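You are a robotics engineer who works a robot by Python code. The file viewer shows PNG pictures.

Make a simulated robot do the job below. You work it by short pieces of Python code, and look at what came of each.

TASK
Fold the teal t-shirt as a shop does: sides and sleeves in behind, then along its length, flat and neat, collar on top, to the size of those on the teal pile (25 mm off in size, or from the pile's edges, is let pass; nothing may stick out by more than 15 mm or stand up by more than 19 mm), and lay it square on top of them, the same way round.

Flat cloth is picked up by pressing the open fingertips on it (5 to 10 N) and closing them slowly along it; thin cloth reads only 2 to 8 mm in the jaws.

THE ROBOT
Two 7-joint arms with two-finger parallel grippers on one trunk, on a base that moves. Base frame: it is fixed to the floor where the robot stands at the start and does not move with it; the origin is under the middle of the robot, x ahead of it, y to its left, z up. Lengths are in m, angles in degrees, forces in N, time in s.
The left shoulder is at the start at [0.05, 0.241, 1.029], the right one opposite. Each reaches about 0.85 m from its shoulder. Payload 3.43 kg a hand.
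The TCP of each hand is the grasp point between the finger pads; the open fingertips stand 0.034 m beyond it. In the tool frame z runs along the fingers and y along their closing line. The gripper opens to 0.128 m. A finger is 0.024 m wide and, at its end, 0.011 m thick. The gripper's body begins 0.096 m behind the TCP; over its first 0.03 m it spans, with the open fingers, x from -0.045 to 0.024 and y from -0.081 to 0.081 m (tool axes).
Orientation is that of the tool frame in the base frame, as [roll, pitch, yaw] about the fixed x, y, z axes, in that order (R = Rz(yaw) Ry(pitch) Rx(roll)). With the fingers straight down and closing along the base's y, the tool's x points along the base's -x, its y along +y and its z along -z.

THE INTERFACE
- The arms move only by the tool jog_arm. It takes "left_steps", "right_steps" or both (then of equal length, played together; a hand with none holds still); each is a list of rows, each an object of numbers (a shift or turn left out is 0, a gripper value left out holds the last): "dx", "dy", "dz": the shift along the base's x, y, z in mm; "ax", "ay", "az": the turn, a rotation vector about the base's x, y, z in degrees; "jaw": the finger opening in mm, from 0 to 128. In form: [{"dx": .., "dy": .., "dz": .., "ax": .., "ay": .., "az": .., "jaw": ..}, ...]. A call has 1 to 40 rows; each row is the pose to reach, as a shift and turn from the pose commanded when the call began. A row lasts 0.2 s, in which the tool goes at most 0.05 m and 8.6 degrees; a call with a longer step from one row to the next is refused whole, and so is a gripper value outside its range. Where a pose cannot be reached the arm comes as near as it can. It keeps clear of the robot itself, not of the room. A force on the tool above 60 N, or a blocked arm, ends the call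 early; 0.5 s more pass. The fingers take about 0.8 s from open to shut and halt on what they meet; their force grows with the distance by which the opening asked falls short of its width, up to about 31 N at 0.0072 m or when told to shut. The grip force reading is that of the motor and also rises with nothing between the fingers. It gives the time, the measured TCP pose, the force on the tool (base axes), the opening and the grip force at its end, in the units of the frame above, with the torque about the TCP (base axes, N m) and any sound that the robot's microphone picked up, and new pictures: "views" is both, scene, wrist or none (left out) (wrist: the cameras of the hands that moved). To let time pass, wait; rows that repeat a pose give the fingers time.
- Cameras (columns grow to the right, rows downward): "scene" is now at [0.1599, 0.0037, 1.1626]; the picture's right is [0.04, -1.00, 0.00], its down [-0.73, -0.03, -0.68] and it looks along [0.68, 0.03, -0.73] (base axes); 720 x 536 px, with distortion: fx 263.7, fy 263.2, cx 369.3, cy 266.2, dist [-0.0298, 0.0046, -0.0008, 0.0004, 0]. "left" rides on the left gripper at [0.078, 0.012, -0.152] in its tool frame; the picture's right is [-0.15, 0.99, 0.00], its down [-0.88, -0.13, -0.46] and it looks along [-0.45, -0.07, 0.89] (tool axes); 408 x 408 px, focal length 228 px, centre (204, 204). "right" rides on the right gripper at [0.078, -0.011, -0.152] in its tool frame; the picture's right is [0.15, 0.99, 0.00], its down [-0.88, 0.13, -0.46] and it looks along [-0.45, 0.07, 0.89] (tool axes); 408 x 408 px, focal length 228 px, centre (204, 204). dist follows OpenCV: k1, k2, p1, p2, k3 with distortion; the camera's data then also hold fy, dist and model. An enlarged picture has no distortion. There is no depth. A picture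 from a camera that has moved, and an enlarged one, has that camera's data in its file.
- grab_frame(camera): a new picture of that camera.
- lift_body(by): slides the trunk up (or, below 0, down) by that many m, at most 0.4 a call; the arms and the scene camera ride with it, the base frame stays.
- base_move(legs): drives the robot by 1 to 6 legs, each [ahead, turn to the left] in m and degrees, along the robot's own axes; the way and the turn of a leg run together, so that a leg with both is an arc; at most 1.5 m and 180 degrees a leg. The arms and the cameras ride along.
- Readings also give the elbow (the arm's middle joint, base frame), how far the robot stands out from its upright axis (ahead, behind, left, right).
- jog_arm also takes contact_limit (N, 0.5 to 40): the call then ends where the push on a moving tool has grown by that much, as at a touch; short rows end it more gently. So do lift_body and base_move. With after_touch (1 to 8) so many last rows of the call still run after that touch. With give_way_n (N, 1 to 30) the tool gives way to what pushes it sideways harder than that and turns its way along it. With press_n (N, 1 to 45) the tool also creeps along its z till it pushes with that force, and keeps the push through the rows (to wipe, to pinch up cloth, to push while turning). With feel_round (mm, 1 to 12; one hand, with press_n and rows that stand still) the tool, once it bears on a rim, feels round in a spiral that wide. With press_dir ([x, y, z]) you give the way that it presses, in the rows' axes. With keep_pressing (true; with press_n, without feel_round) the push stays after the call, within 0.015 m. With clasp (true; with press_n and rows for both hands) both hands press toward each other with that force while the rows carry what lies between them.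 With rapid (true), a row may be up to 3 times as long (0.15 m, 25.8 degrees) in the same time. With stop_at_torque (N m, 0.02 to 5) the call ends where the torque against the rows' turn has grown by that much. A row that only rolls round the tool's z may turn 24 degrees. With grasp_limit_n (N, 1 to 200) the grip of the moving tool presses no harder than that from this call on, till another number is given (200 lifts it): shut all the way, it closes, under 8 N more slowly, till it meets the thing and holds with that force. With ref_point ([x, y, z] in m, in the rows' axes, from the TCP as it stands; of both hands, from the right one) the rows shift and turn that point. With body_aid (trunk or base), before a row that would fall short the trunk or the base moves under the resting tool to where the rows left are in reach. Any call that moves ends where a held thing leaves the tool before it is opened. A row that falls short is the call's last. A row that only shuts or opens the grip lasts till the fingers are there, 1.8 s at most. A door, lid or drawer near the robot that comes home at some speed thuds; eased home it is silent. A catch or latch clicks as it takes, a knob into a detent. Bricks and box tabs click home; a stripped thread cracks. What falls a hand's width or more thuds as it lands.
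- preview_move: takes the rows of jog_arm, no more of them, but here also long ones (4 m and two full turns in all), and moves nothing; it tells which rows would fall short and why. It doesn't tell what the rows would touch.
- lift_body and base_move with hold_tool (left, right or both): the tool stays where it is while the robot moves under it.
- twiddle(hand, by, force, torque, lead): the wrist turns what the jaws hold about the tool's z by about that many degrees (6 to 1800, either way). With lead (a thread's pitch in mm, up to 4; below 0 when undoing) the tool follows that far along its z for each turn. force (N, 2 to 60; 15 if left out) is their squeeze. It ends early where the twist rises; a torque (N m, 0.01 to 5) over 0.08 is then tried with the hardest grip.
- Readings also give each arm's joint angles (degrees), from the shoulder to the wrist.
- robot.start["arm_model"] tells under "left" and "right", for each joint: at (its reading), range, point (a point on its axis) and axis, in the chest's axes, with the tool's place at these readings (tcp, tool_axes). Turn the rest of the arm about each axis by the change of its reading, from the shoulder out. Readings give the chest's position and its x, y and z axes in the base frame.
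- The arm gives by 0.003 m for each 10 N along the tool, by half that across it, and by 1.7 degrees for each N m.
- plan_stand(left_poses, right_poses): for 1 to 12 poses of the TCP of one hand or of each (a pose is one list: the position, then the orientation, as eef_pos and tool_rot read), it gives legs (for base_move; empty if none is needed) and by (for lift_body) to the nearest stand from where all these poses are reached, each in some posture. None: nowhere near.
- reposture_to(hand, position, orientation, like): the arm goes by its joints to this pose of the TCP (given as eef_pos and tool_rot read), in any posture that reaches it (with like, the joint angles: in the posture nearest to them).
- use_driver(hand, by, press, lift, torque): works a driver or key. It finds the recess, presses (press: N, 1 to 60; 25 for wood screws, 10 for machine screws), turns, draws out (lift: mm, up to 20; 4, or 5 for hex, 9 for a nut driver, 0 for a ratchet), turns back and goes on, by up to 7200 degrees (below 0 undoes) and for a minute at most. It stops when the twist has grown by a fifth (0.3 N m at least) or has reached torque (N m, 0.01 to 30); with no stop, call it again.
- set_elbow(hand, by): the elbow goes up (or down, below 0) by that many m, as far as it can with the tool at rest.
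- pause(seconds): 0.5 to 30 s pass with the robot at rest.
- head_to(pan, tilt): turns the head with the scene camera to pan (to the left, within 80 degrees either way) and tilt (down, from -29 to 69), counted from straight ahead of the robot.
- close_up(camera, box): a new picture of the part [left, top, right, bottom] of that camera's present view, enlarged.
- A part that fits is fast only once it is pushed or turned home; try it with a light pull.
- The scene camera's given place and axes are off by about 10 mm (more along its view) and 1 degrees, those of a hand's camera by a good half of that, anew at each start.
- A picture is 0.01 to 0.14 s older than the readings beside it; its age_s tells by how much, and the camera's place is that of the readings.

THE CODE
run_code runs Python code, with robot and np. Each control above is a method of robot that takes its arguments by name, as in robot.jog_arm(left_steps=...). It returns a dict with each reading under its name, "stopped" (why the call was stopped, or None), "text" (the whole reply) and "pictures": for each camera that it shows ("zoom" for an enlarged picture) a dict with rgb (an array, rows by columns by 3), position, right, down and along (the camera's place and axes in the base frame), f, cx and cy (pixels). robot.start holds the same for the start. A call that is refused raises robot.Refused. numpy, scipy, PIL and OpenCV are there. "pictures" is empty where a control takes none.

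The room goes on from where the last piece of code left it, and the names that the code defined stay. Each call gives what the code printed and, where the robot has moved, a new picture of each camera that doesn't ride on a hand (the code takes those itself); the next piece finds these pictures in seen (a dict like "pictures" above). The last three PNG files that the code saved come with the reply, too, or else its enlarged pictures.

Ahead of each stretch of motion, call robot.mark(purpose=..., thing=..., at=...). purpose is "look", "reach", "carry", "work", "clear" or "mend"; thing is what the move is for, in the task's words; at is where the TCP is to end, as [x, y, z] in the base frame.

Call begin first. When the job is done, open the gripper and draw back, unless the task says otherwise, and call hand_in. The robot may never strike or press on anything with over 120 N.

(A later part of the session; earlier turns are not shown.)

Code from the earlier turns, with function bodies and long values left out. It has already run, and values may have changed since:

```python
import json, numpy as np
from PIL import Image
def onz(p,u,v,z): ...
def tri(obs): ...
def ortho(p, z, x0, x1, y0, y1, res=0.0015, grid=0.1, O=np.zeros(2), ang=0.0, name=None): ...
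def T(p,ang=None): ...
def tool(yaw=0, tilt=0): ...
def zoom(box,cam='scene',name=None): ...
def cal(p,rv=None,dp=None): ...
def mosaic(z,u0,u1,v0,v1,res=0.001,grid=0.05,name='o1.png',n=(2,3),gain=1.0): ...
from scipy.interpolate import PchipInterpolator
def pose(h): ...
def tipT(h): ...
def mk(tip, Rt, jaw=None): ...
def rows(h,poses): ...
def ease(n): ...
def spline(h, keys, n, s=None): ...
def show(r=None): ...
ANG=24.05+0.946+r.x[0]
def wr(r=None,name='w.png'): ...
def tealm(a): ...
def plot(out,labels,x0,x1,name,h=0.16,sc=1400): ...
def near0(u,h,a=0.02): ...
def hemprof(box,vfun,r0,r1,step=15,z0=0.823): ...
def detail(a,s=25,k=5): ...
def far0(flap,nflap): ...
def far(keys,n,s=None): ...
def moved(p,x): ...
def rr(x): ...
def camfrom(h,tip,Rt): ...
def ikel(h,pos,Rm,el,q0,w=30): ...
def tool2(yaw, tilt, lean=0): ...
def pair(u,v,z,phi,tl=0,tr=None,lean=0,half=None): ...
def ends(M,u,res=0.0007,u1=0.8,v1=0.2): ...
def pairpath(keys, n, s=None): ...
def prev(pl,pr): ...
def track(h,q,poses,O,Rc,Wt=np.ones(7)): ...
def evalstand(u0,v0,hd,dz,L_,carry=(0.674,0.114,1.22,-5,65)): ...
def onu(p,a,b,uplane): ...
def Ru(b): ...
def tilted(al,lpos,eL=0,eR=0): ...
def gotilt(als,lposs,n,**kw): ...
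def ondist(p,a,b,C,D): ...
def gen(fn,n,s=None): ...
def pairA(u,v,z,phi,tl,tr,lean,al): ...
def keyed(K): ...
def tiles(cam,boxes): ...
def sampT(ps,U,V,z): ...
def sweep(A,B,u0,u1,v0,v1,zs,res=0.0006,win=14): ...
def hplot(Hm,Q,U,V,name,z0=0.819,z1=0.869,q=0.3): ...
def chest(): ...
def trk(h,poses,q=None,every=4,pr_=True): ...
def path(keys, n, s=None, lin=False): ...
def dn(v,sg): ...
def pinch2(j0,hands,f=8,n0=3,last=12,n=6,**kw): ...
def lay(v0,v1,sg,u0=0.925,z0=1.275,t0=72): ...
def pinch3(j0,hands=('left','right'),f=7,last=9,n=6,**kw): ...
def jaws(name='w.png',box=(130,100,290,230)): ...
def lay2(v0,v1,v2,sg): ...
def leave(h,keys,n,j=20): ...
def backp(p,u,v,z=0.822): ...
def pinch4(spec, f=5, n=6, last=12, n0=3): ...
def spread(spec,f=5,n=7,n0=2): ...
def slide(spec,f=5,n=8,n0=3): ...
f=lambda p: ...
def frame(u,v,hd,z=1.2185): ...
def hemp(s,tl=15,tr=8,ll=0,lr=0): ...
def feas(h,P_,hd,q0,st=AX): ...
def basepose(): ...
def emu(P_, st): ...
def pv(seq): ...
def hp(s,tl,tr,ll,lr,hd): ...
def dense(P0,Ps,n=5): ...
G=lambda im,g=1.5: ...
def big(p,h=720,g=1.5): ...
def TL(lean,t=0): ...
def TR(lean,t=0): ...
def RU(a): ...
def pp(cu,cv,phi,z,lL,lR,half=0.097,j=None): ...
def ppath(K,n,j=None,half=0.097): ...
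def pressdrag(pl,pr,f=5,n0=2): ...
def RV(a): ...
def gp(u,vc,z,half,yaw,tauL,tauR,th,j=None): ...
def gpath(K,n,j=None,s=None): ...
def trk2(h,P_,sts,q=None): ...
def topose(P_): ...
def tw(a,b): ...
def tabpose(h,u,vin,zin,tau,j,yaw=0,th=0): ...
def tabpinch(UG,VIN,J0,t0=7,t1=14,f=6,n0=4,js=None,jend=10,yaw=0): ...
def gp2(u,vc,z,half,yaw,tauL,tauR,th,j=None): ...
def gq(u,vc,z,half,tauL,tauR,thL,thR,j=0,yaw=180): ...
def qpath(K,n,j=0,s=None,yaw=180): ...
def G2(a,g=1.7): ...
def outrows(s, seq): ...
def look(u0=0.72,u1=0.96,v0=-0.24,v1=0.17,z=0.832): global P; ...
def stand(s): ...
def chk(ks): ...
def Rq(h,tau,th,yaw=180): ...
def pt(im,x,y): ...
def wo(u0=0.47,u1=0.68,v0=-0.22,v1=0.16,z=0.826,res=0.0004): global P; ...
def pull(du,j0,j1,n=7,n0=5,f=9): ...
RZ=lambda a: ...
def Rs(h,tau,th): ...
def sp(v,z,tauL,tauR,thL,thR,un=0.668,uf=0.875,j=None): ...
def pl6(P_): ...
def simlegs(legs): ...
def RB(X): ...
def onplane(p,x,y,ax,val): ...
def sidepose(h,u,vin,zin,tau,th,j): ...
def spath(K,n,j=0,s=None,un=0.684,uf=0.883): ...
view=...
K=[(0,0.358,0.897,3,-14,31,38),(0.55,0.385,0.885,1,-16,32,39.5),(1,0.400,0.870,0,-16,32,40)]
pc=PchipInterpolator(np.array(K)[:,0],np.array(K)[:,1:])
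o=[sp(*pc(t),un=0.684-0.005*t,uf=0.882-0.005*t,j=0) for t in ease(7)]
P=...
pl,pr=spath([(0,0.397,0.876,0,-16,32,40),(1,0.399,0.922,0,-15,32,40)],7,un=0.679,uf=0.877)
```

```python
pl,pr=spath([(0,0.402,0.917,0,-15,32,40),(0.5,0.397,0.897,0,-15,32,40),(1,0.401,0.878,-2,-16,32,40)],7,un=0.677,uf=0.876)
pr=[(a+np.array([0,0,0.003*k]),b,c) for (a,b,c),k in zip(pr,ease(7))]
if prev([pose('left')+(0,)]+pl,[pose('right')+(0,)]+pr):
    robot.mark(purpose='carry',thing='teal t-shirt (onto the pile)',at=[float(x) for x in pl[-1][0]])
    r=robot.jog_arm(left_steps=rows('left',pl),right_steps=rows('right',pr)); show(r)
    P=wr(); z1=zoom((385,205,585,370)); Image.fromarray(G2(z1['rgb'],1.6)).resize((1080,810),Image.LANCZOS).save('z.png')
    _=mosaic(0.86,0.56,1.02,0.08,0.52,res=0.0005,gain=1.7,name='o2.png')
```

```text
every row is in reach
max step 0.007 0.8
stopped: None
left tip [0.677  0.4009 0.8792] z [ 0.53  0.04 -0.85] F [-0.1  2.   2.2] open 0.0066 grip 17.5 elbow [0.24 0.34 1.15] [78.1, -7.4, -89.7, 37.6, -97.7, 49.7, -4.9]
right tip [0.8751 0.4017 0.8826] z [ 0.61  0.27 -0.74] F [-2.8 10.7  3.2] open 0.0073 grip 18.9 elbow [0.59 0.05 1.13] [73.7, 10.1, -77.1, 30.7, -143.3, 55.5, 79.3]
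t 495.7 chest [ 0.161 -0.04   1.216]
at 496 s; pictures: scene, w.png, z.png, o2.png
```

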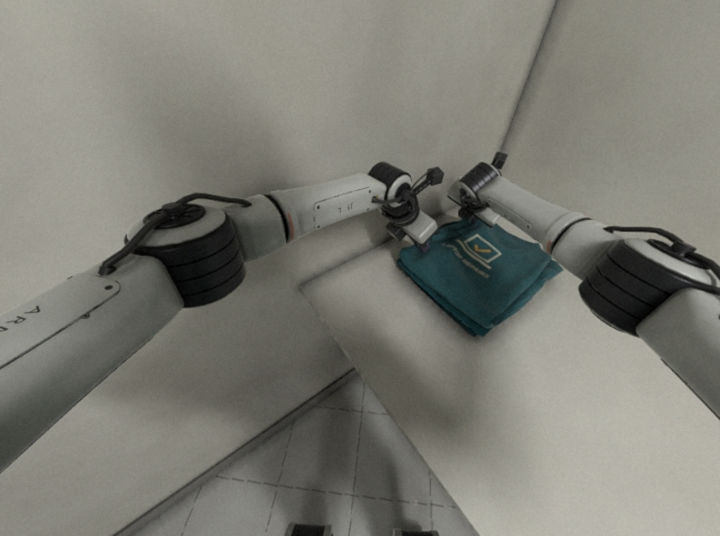

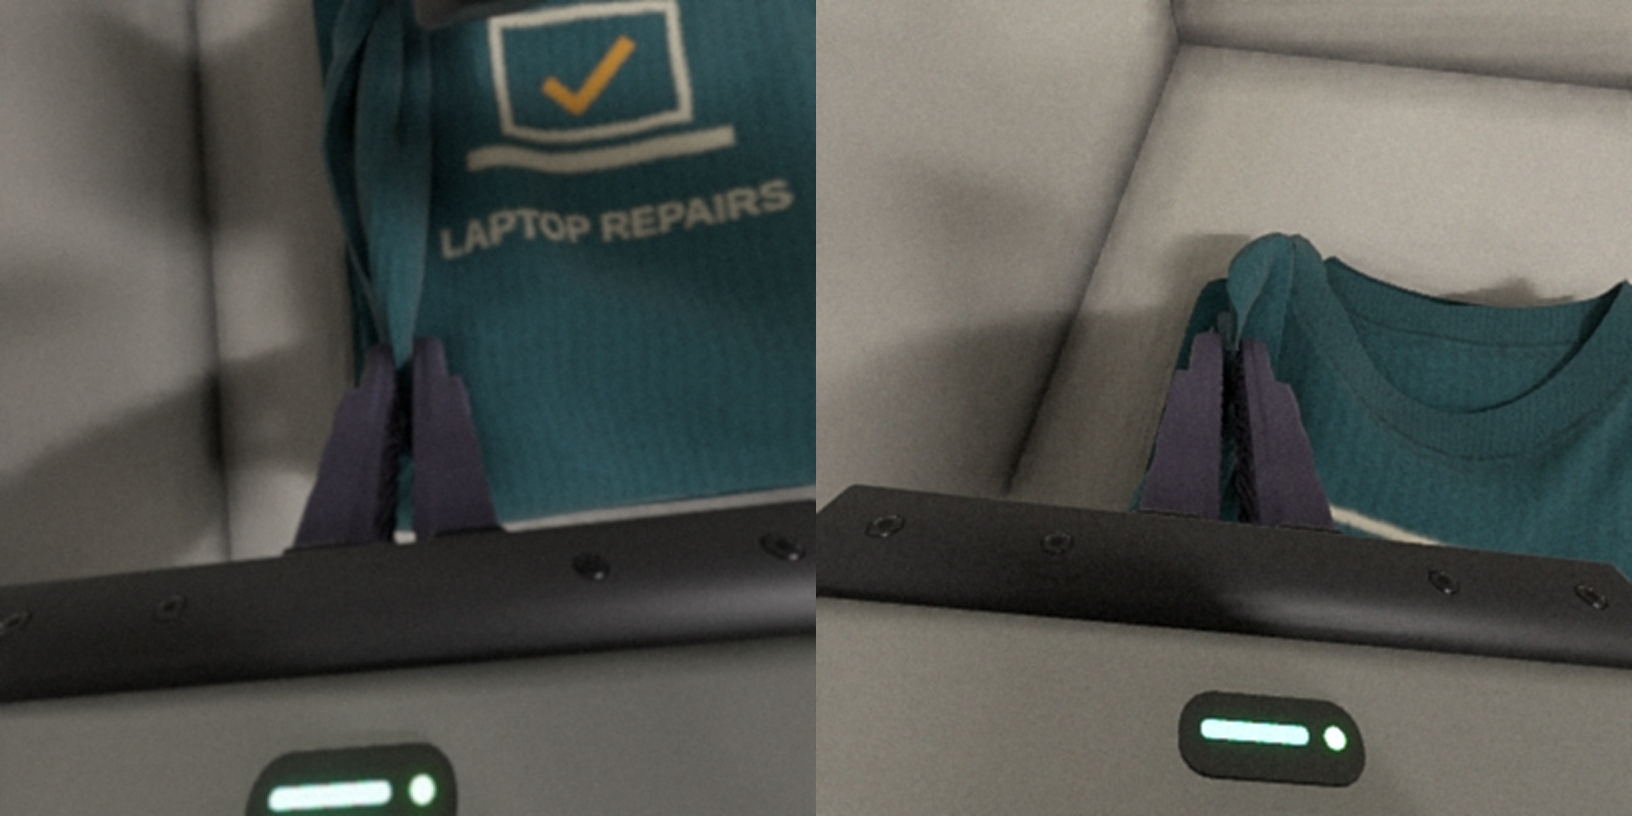

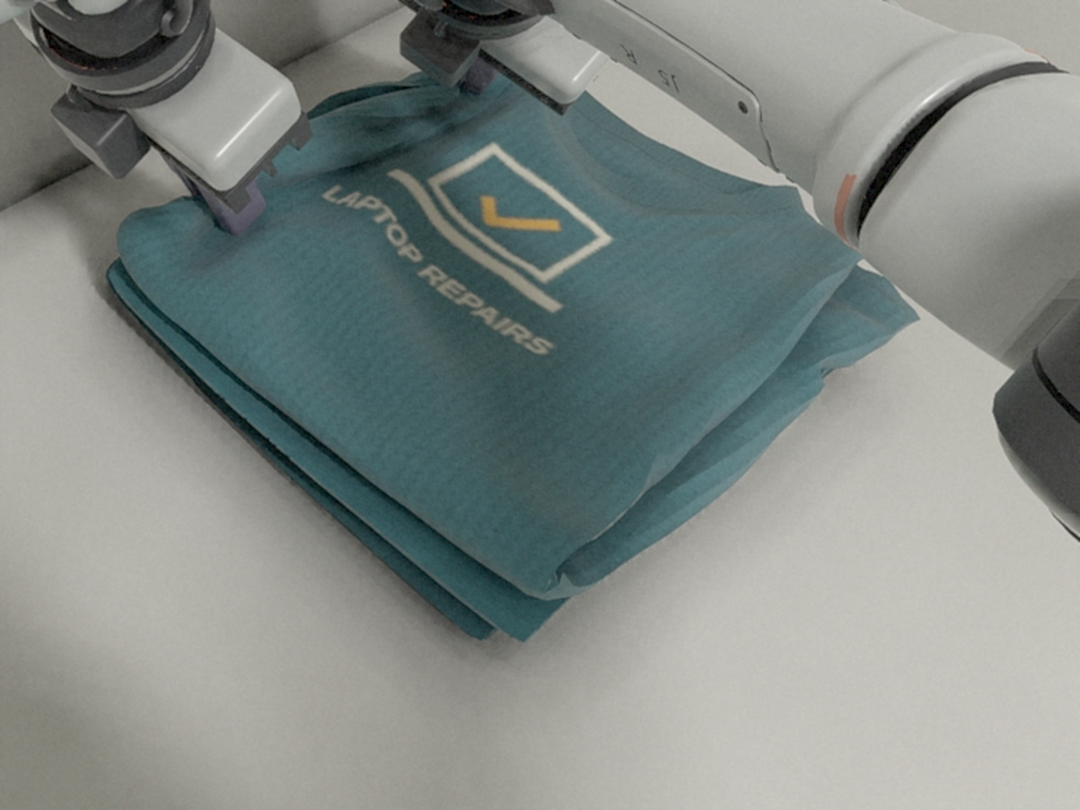

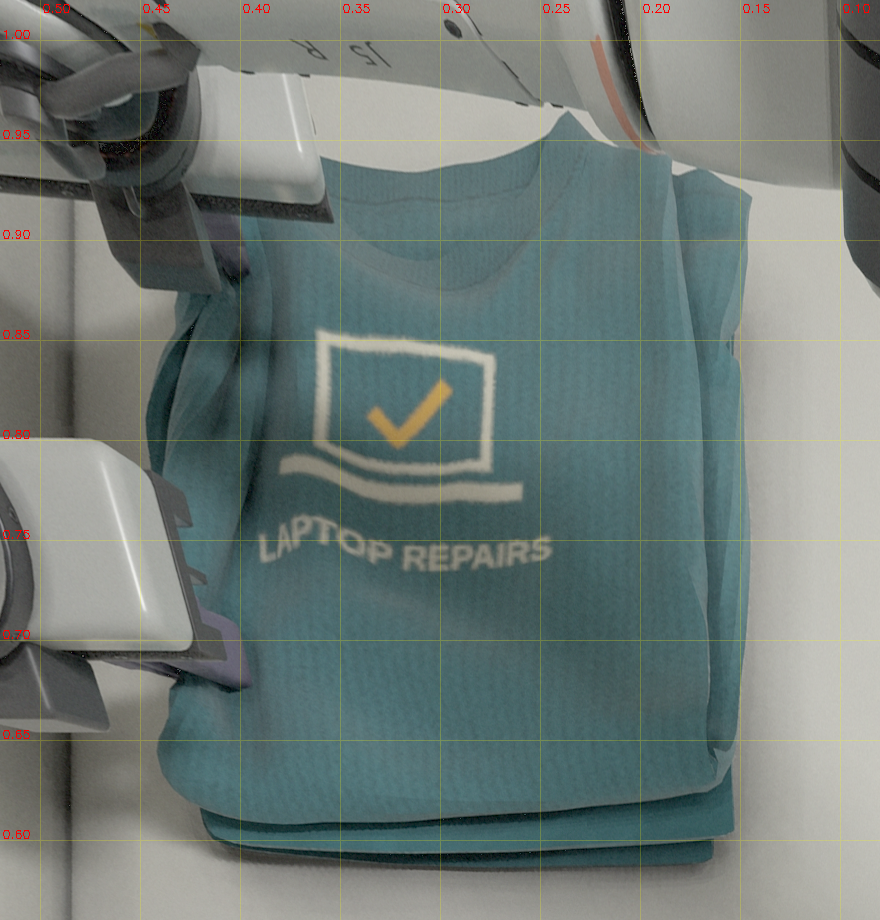

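```python
def rel(h,u,z0,tau0,tau1,th):
    ks=[(0.0,0.0,0.0,7),(0.25,0.001,0.001,22),(0.5,0.003,0.002,40),(0.7,0.006,0.012,44),(1,0.004,0.05,44)]
    K=np.array(ks); pc=PchipInterpolator(K[:,0],K[:,1:]); o=[]
    v0=tipT(h)[1]-0.0035
    for t in np.arange(1,11)/10:
        dv,dz,j=pc(t); tau=tau0+(tau1-tau0)*min(1,t/0.6)
        p,R_=sidepose(h,u,v0+dv,z0+dz,tau,th,j); o.append(mk(p,R_,float(j)))
    return o
pl=rel('left',0.677,0.879,-2,-12,32); pr=rel('right',0.876,0.882,-16,-21,40)
for h,p in (('left',pl),('right',pr)):
    print(h,'max v of body',max((T(a-0.096*b[:,2]+s*0.081*b[:,1])[1]) for a,b,c in p for s in(-1,1)).round(3))
if prev([pose('left')+(0,)]+pl,[pose('right')+(0,)]+pr):
    robot.mark(purpose='clear',thing='teal t-shirt',at=[float(x) for x in pl[-1][0]])
    r=robot.jog_arm(left_steps=rows('left',pl),right_steps=rows('right',pr)); show(r)
    P=wr(); z1=zoom((385,205,585,370)); Image.fromarray(G2(z1['rgb'],1.6)).resize((1080,810),Image.LANCZOS).save('z.png')
    ims=[ortho(P['left'],0.868,0.58,0.85,0.12,0.52,res=0.0005,grid=0.05,ang=ANG),ortho(P['right'],0.868,0.78,1.02,0.12,0.52,res=0.0005,grid=0.05,ang=ANG)]
    Image.fromarray(G2(np.vstack(ims[::-1]))).save('o1.png')
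```

```text
left max v of body 0.477
right max v of body 0.454
every row is in reach
max step 0.016 1.7
stopped: None
left tip [0.675  0.423  0.9315] z [ 0.52  0.21 -0.83] F [ 0.6  1.7 -1. ] open 0.0437 grip 0.0 elbow [0.24 0.36 1.19] [85.4, -5.3, -95.1, 47.4, -106.9, 53.2, 11.9]
right tip [0.8721 0.4224 0.9359] z [ 0.6   0.35 -0.72] F [-2.2 10.6  1.2] open 0.0444 grip 0.0 elbow [0.61 0.04 1.15] [76.9, 13.8, -75.6, 38.6, -141.5, 57.4, 78.1]
t 498.2 chest [ 0.162 -0.04   1.216]
at 498 s; pictures: scene, w.png, z.png, o1.png
```

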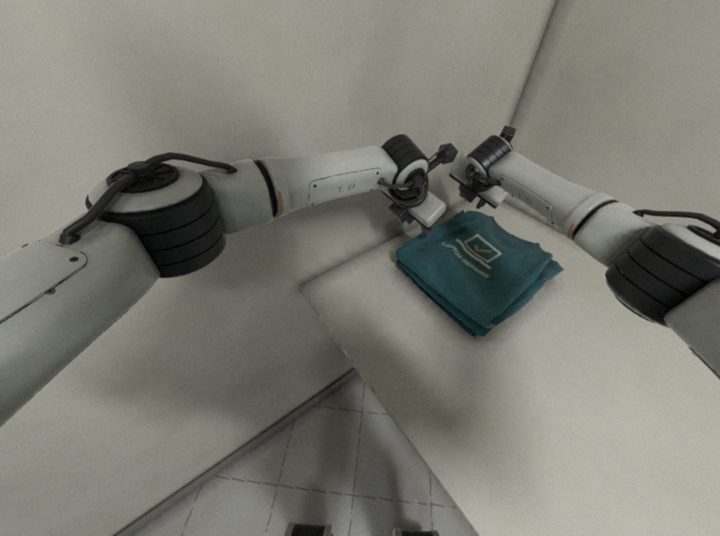

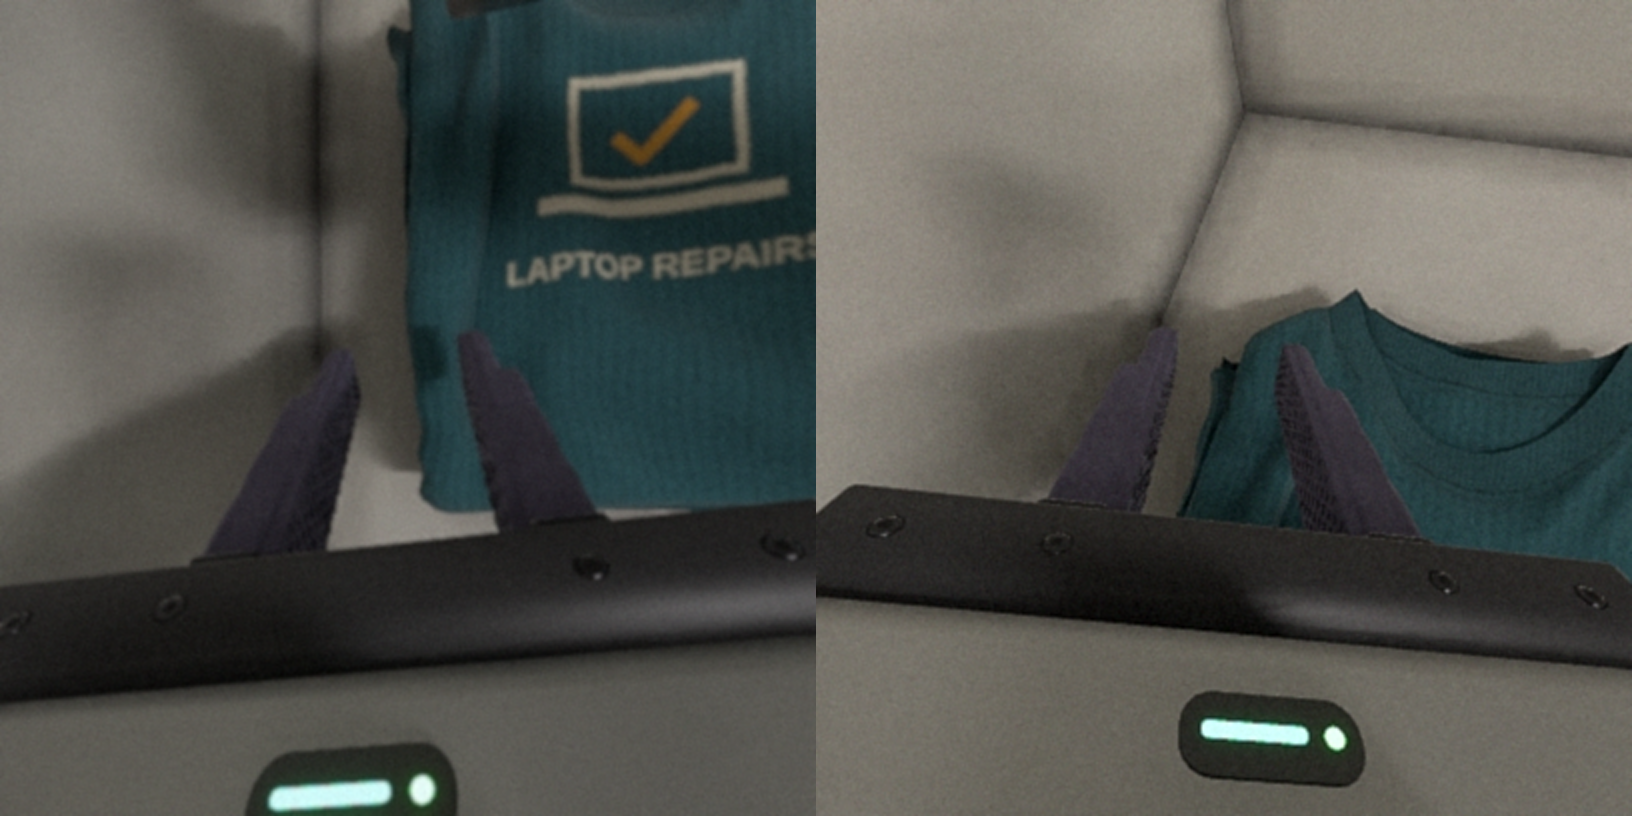

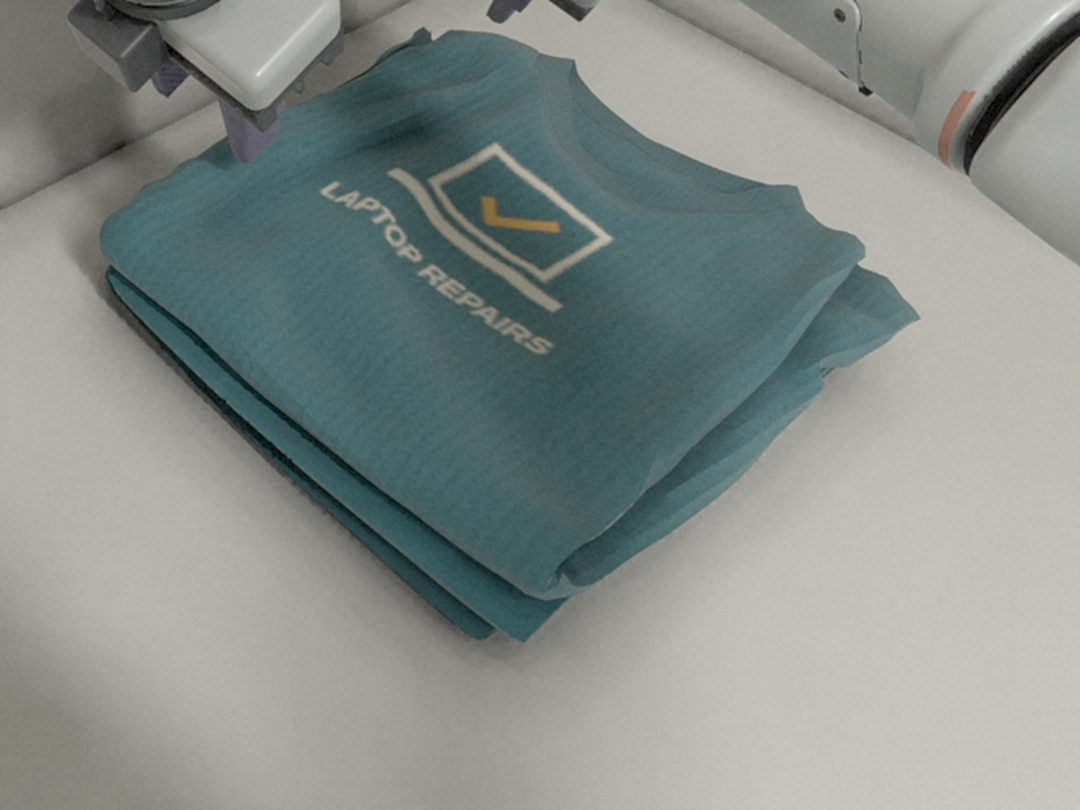

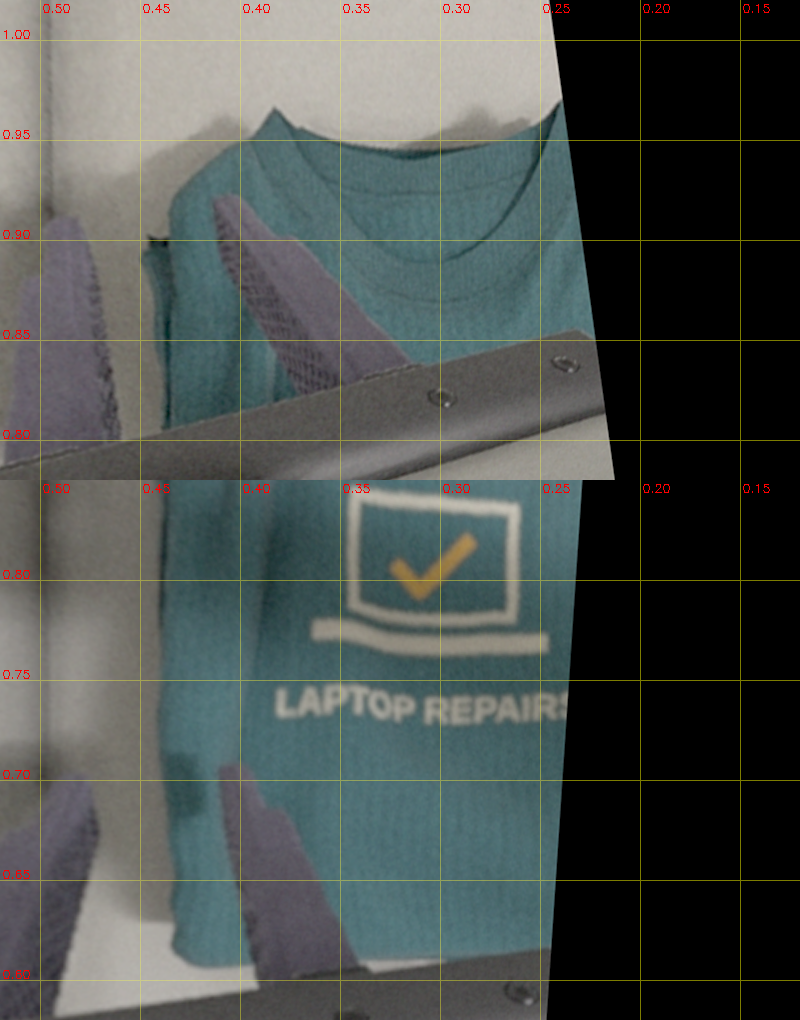

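```python
import inspect
from PIL import Image
for c in ('left','right','scene'):
    p=robot.grab_frame(camera=c)['pictures'][c]
    Image.fromarray(p['rgb']).resize((p['rgb'].shape[1]*2,p['rgb'].shape[0]*2),Image.BICUBIC).save(c+'_now.png')
```

```text
at 498 s; pictures: left_now.png, right_now.png, scene_now.png
```

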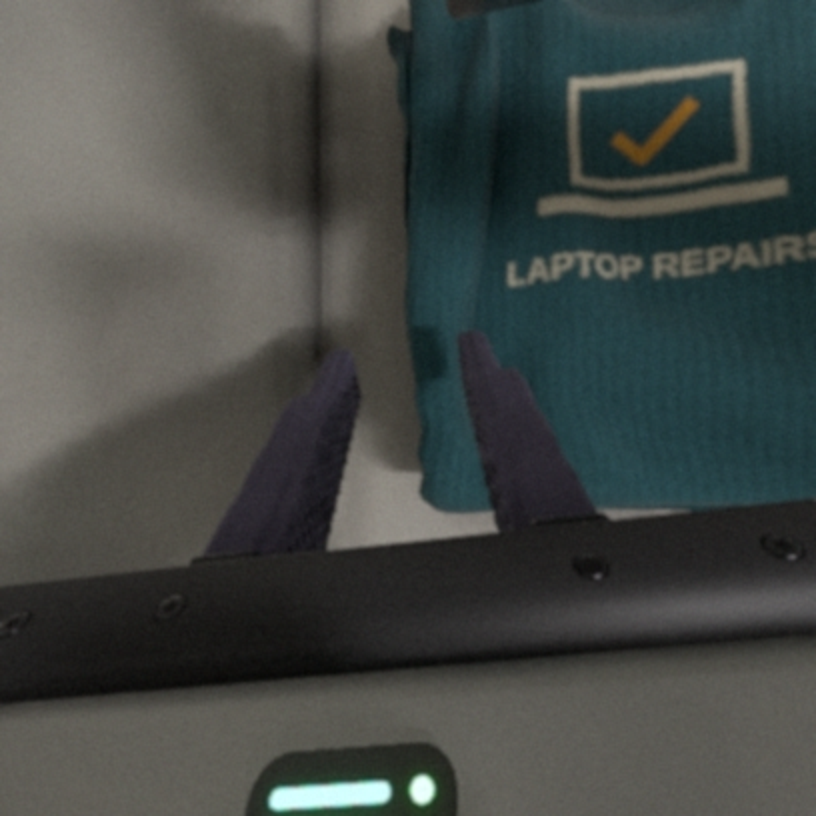

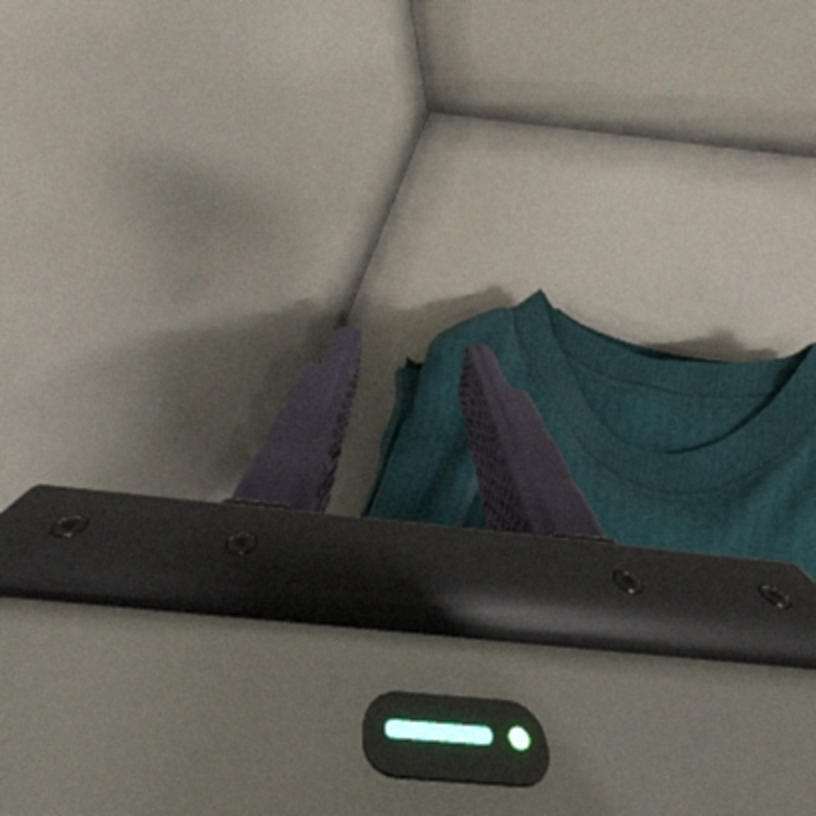

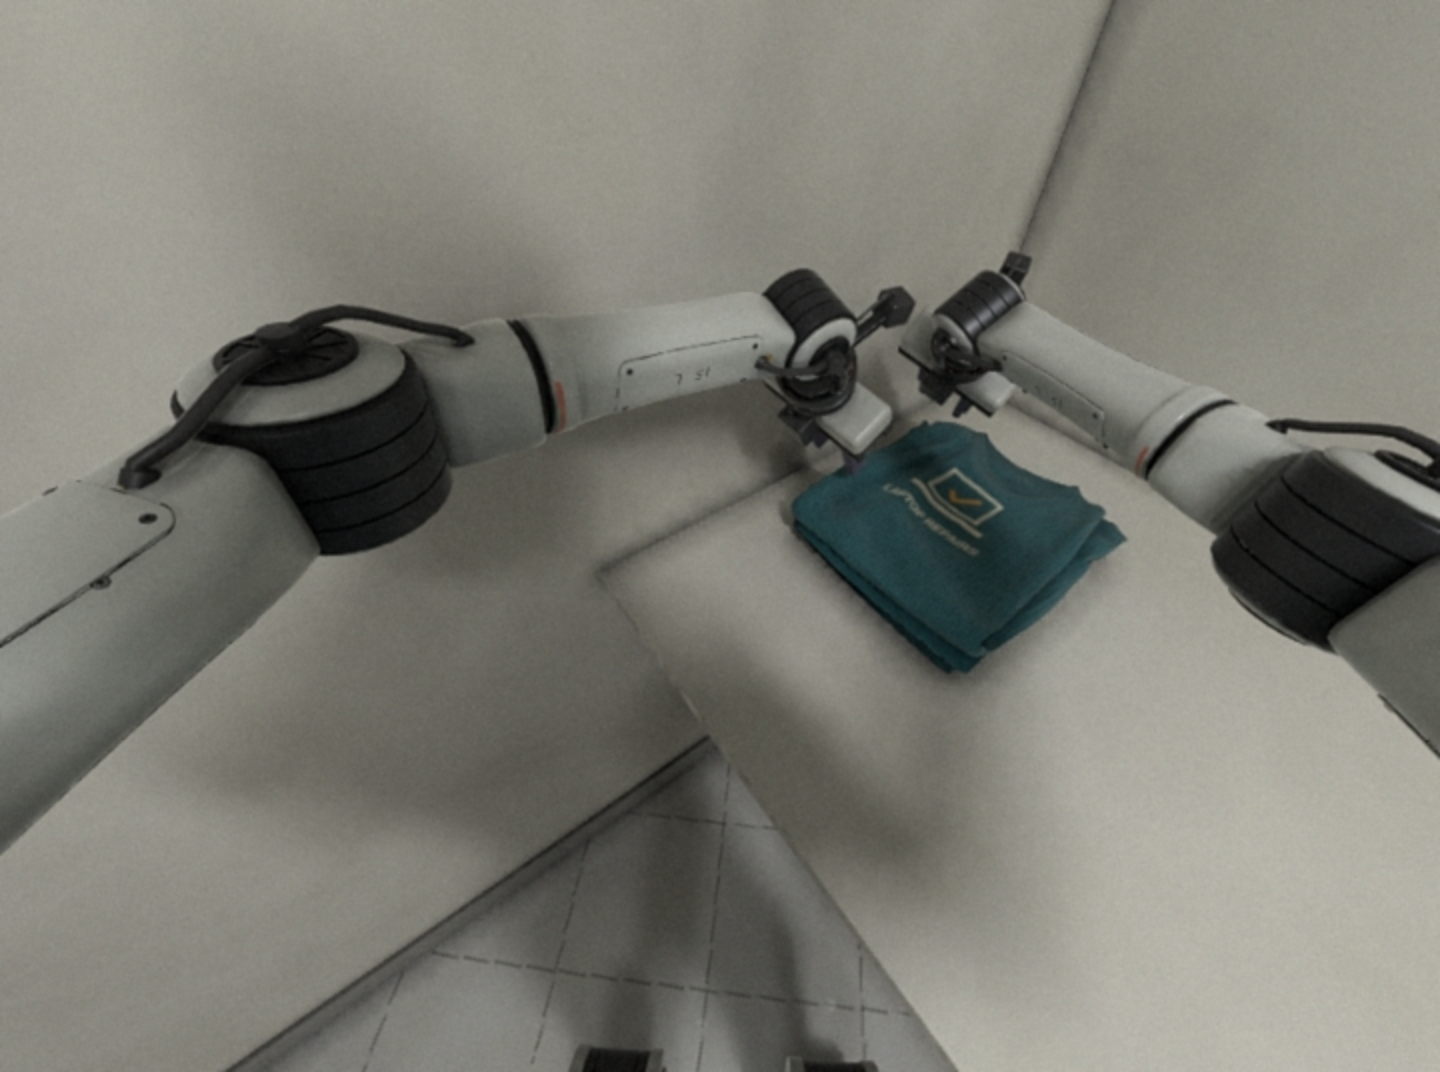

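```python
def gridboxes(x0,x1,y0,y1,s=90,ov=10):
    nx=int(np.ceil((x1-x0-ov)/(s-ov))); ny=int(np.ceil((y1-y0-ov)/(s-ov)))
    return [[float(x),float(y),float(x+s),float(y+s)] for x in np.linspace(x0,x1-s,nx) for y in np.linspace(y0,y1-s,ny)]
LA=tiles('left',gridboxes(180,408,0,270)); RA=tiles('right',gridboxes(170,408,130,300))
SA=tiles('scene',gridboxes(385,575,200,345,s=80))
print(len(LA),len(RA),len(SA))
pl=spline('left',[(1,np.array([0.68,0.335,0.965]),Rs('left',-12,32),70)],6)
pr=spline('right',[(1,np.array([0.86,0.325,0.975]),Rs('right',-18,32),70)],6)
prev(pl,pr)
_=mosaic(0.872,0.56,1.02,0.08,0.52,res=0.0005,gain=1.7,name='o2.png')
```

```text
12 6 6
every row is in reach
max step 0.021 1.7
at 498 s; pictures: scene, o2.png
```

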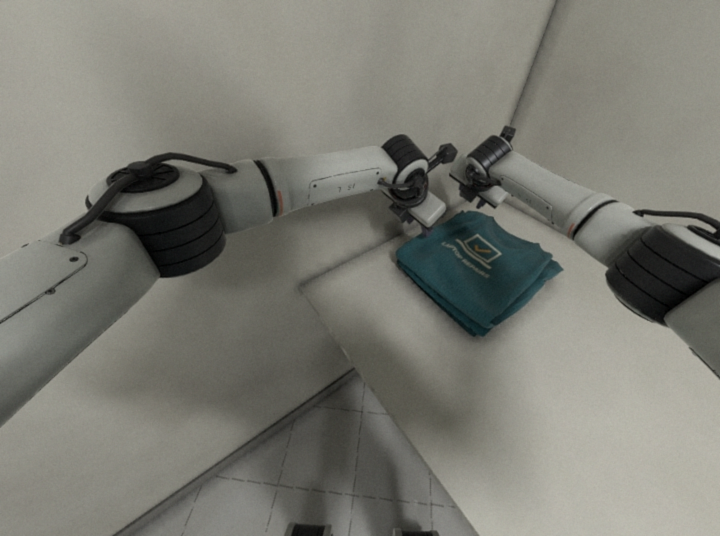

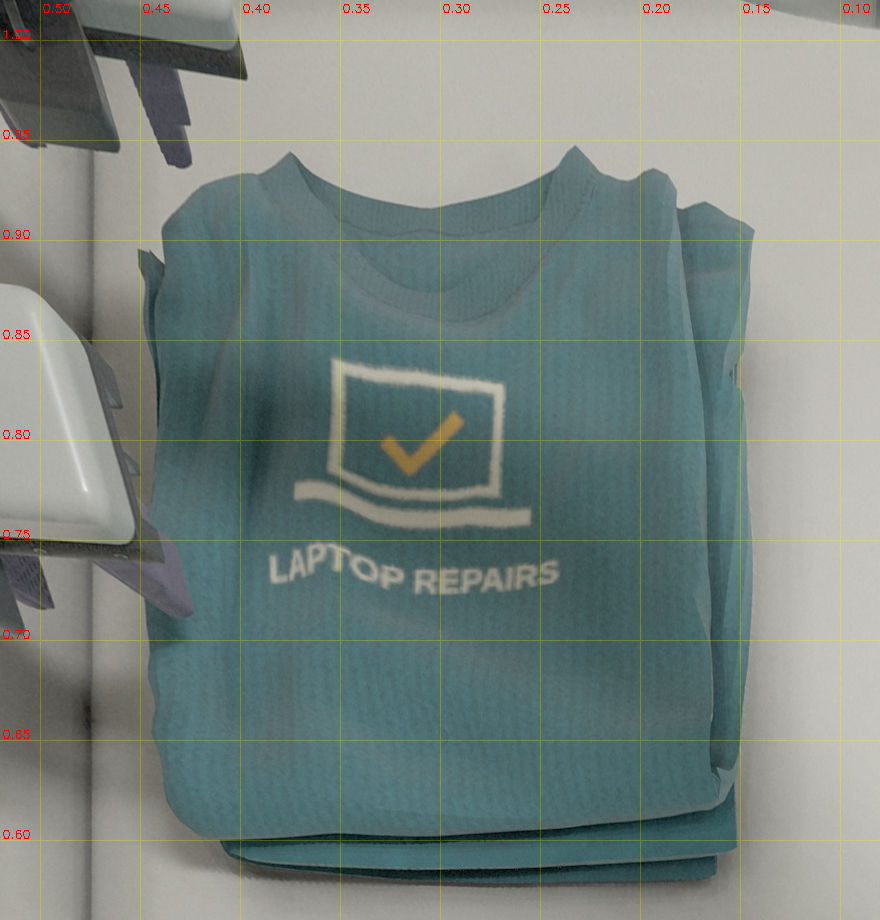

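```python
robot.mark(purpose='clear',thing='teal t-shirt',at=[float(x) for x in pl[-1][0]])
r=robot.jog_arm(left_steps=rows('left',pl),right_steps=rows('right',pr)); show(r)
LB=tiles('left',gridboxes(110,408,0,270)); RB=tiles('right',gridboxes(100,408,100,290))
zs=np.arange(0.845,0.915,0.001)
H1,Q1,U,V=sweep(LA,LB,0.59,0.99,0.12,0.47,zs,res=0.0005,win=14)
H2,Q2,U,V=sweep(RA,RB,0.59,0.99,0.12,0.47,zs,res=0.0005,win=14)
Hm=np.where(Q1>Q2,H1,H2);Q=np.maximum(Q1,Q2)
hplot(Hm,Q,U,V,'h.png',z0=0.85,z1=0.91)
for c in ('left','right'):
    p=robot.grab_frame(camera=c)['pictures'][c]
    Image.fromarray(p['rgb']).resize((816,816),Image.BICUBIC).save(c+'_now.png')
```

```text
stopped: None
left tip [0.68   0.3348 0.9649] z [ 0.52  0.21 -0.83] F [ 0.9  3.1 -2.5] open 0.0696 grip 0.0 elbow [0.25 0.35 1.21] [90.1, -8.4, -95.9, 59.3, -110.8, 59.6, 27.7]
right tip [0.8599 0.325  0.9755] z [ 0.51  0.31 -0.8 ] F [-3.1 10.3  1.7] open 0.0703 grip 0.0 elbow [ 0.67 -0.05  1.16] [76.9, 34.8, -71.0, 70.0, -133.1, 74.2, 80.6]
t 500.0 chest [ 0.162 -0.04   1.216]
at 500 s; pictures: scene, h.png, left_now.png, right_now.png
```

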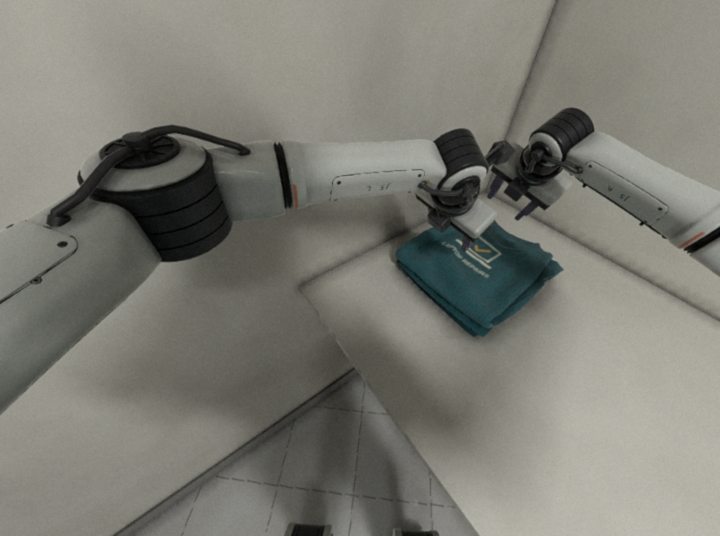

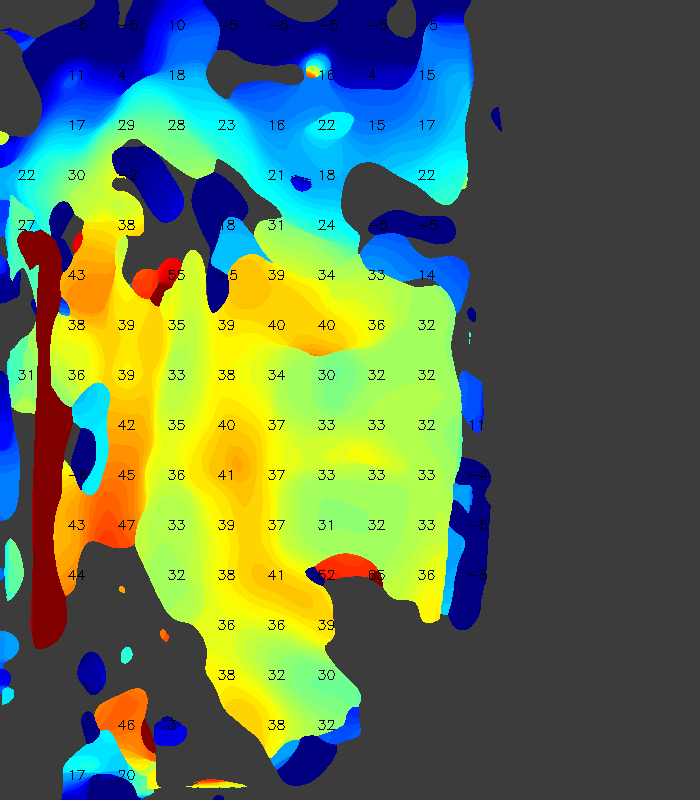

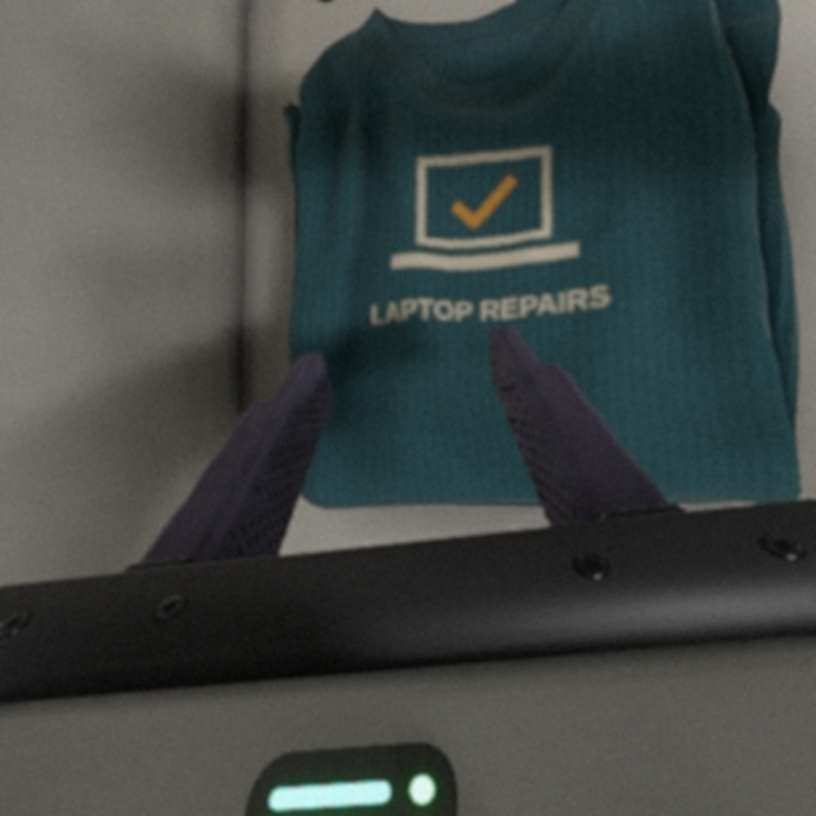

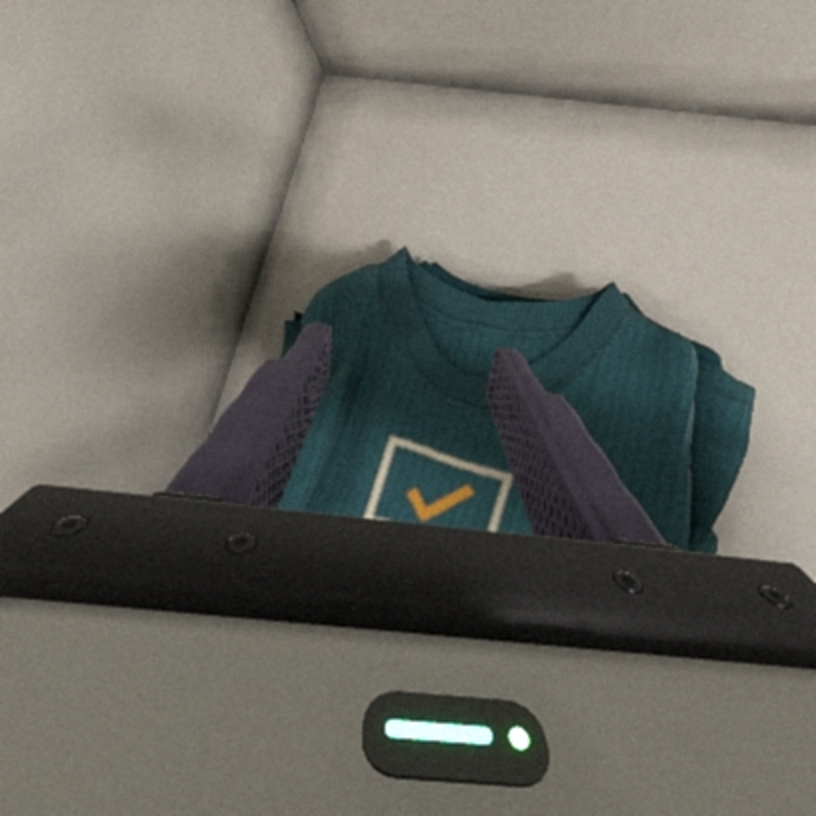

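```python
import time
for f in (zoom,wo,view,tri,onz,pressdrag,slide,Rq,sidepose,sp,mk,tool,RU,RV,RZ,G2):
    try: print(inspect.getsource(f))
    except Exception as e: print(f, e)
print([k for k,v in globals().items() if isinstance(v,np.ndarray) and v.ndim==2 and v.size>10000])
def sv(p,name,g=1.6,size=None):
    im=Image.fromarray(np.clip(255*(p['rgb']/255.)**(1/g),0,255).astype(np.uint8))
    if size: im=im.resize(size,Image.BICUBIC)
    im.save(name); print(name,im.size)
zr=zoom([290,130,408,290],cam='right'); sv(zr,'a.png')
zl=zoom([300,0,408,260],cam='left'); sv(zl,'b.png')
zs_=cal(zoom([465,235,575,345])); sv(zs_,'c.png')
```

```text
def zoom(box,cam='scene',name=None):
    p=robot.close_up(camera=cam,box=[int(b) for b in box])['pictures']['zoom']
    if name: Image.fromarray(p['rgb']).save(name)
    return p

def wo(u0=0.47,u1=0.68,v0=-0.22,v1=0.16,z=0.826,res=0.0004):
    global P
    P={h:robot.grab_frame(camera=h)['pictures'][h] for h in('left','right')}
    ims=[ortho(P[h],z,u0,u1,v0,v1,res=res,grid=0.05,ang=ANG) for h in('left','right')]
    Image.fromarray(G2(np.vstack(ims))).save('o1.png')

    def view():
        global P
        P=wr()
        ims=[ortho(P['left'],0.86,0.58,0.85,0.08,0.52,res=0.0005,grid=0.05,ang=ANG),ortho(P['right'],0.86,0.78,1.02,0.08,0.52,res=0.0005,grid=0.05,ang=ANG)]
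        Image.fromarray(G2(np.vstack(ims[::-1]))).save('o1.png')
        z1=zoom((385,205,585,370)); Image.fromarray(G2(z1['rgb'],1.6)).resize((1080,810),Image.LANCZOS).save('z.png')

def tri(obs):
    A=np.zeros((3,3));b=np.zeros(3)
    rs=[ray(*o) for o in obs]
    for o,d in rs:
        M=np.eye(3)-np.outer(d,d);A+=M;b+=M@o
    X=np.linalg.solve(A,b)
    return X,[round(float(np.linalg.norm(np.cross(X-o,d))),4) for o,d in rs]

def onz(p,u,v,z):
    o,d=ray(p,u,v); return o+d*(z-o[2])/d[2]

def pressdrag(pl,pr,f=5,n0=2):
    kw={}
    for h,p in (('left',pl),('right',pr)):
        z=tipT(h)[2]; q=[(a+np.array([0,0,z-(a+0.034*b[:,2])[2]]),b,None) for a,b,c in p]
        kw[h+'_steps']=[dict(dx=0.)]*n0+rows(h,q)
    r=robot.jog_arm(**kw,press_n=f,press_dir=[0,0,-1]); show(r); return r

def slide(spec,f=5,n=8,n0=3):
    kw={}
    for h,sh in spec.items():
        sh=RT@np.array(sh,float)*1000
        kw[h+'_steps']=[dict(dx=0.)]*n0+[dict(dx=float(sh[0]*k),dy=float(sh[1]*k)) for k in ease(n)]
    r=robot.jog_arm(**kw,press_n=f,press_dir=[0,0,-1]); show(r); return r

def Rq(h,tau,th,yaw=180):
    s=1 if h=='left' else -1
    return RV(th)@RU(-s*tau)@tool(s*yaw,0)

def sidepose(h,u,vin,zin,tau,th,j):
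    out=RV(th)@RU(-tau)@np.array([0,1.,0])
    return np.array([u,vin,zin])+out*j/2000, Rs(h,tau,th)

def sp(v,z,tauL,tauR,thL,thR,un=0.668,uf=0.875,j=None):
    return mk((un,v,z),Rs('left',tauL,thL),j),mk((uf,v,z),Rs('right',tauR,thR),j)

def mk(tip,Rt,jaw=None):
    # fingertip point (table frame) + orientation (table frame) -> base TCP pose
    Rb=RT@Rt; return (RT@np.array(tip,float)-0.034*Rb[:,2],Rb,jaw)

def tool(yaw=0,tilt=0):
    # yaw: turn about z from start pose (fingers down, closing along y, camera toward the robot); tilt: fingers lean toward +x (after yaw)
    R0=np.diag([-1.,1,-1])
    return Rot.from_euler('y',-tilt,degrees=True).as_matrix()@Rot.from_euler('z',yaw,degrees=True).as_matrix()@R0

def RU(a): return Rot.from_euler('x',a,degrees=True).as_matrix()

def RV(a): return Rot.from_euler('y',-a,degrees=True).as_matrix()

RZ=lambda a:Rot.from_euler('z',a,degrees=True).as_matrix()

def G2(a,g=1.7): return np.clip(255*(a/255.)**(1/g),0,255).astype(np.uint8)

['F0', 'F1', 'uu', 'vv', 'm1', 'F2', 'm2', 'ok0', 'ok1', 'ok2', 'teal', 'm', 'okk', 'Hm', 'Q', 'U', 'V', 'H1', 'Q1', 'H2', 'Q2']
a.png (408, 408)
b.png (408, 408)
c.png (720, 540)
at 500 s; pictures: a.png, b.png, c.png
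```

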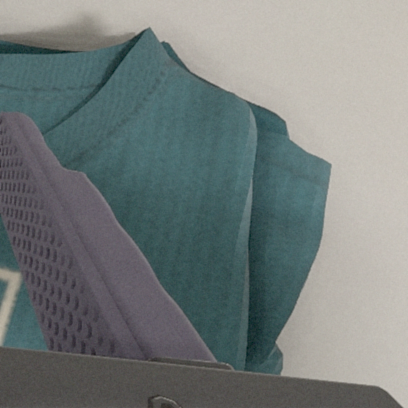

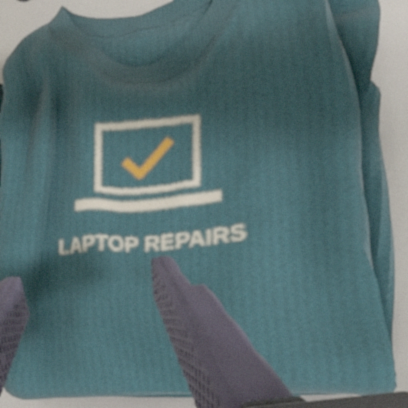

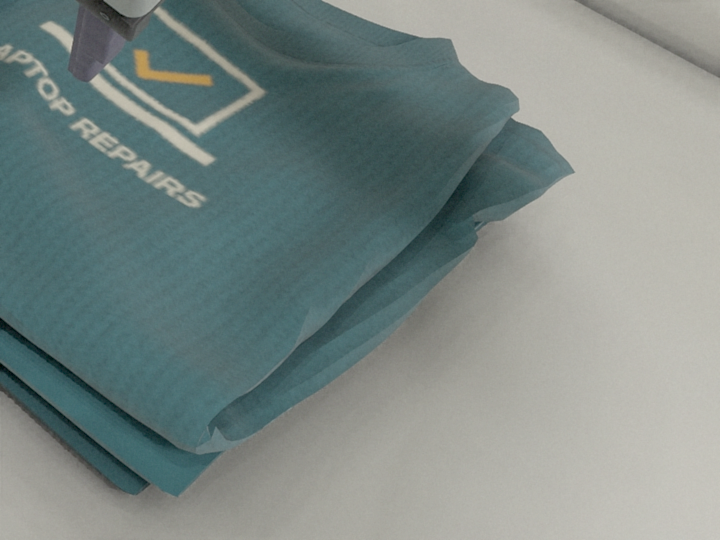

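```python
z1=cal(zoom([520,240,575,295])); sv(z1,'a.png',g=1.9,size=None)
z2=zoom([330,160,390,220],cam='right'); 
z3=zoom([330,215,390,275],cam='right'); 
z4=zoom([345,0,408,63],cam='left'); z5=zoom([345,40,408,103],cam='left')
im=np.vstack([np.hstack([z2['rgb'],z4['rgb']]),np.hstack([z3['rgb'],z5['rgb']])])
Image.fromarray(G2(im,1.9)).save('b.png')
z6=cal(zoom([465,270,545,345])); sv(z6,'c.png',g=1.9)
```

```text
a.png (720, 540)
c.png (720, 540)
at 500 s; pictures: a.png, b.png, c.png
```

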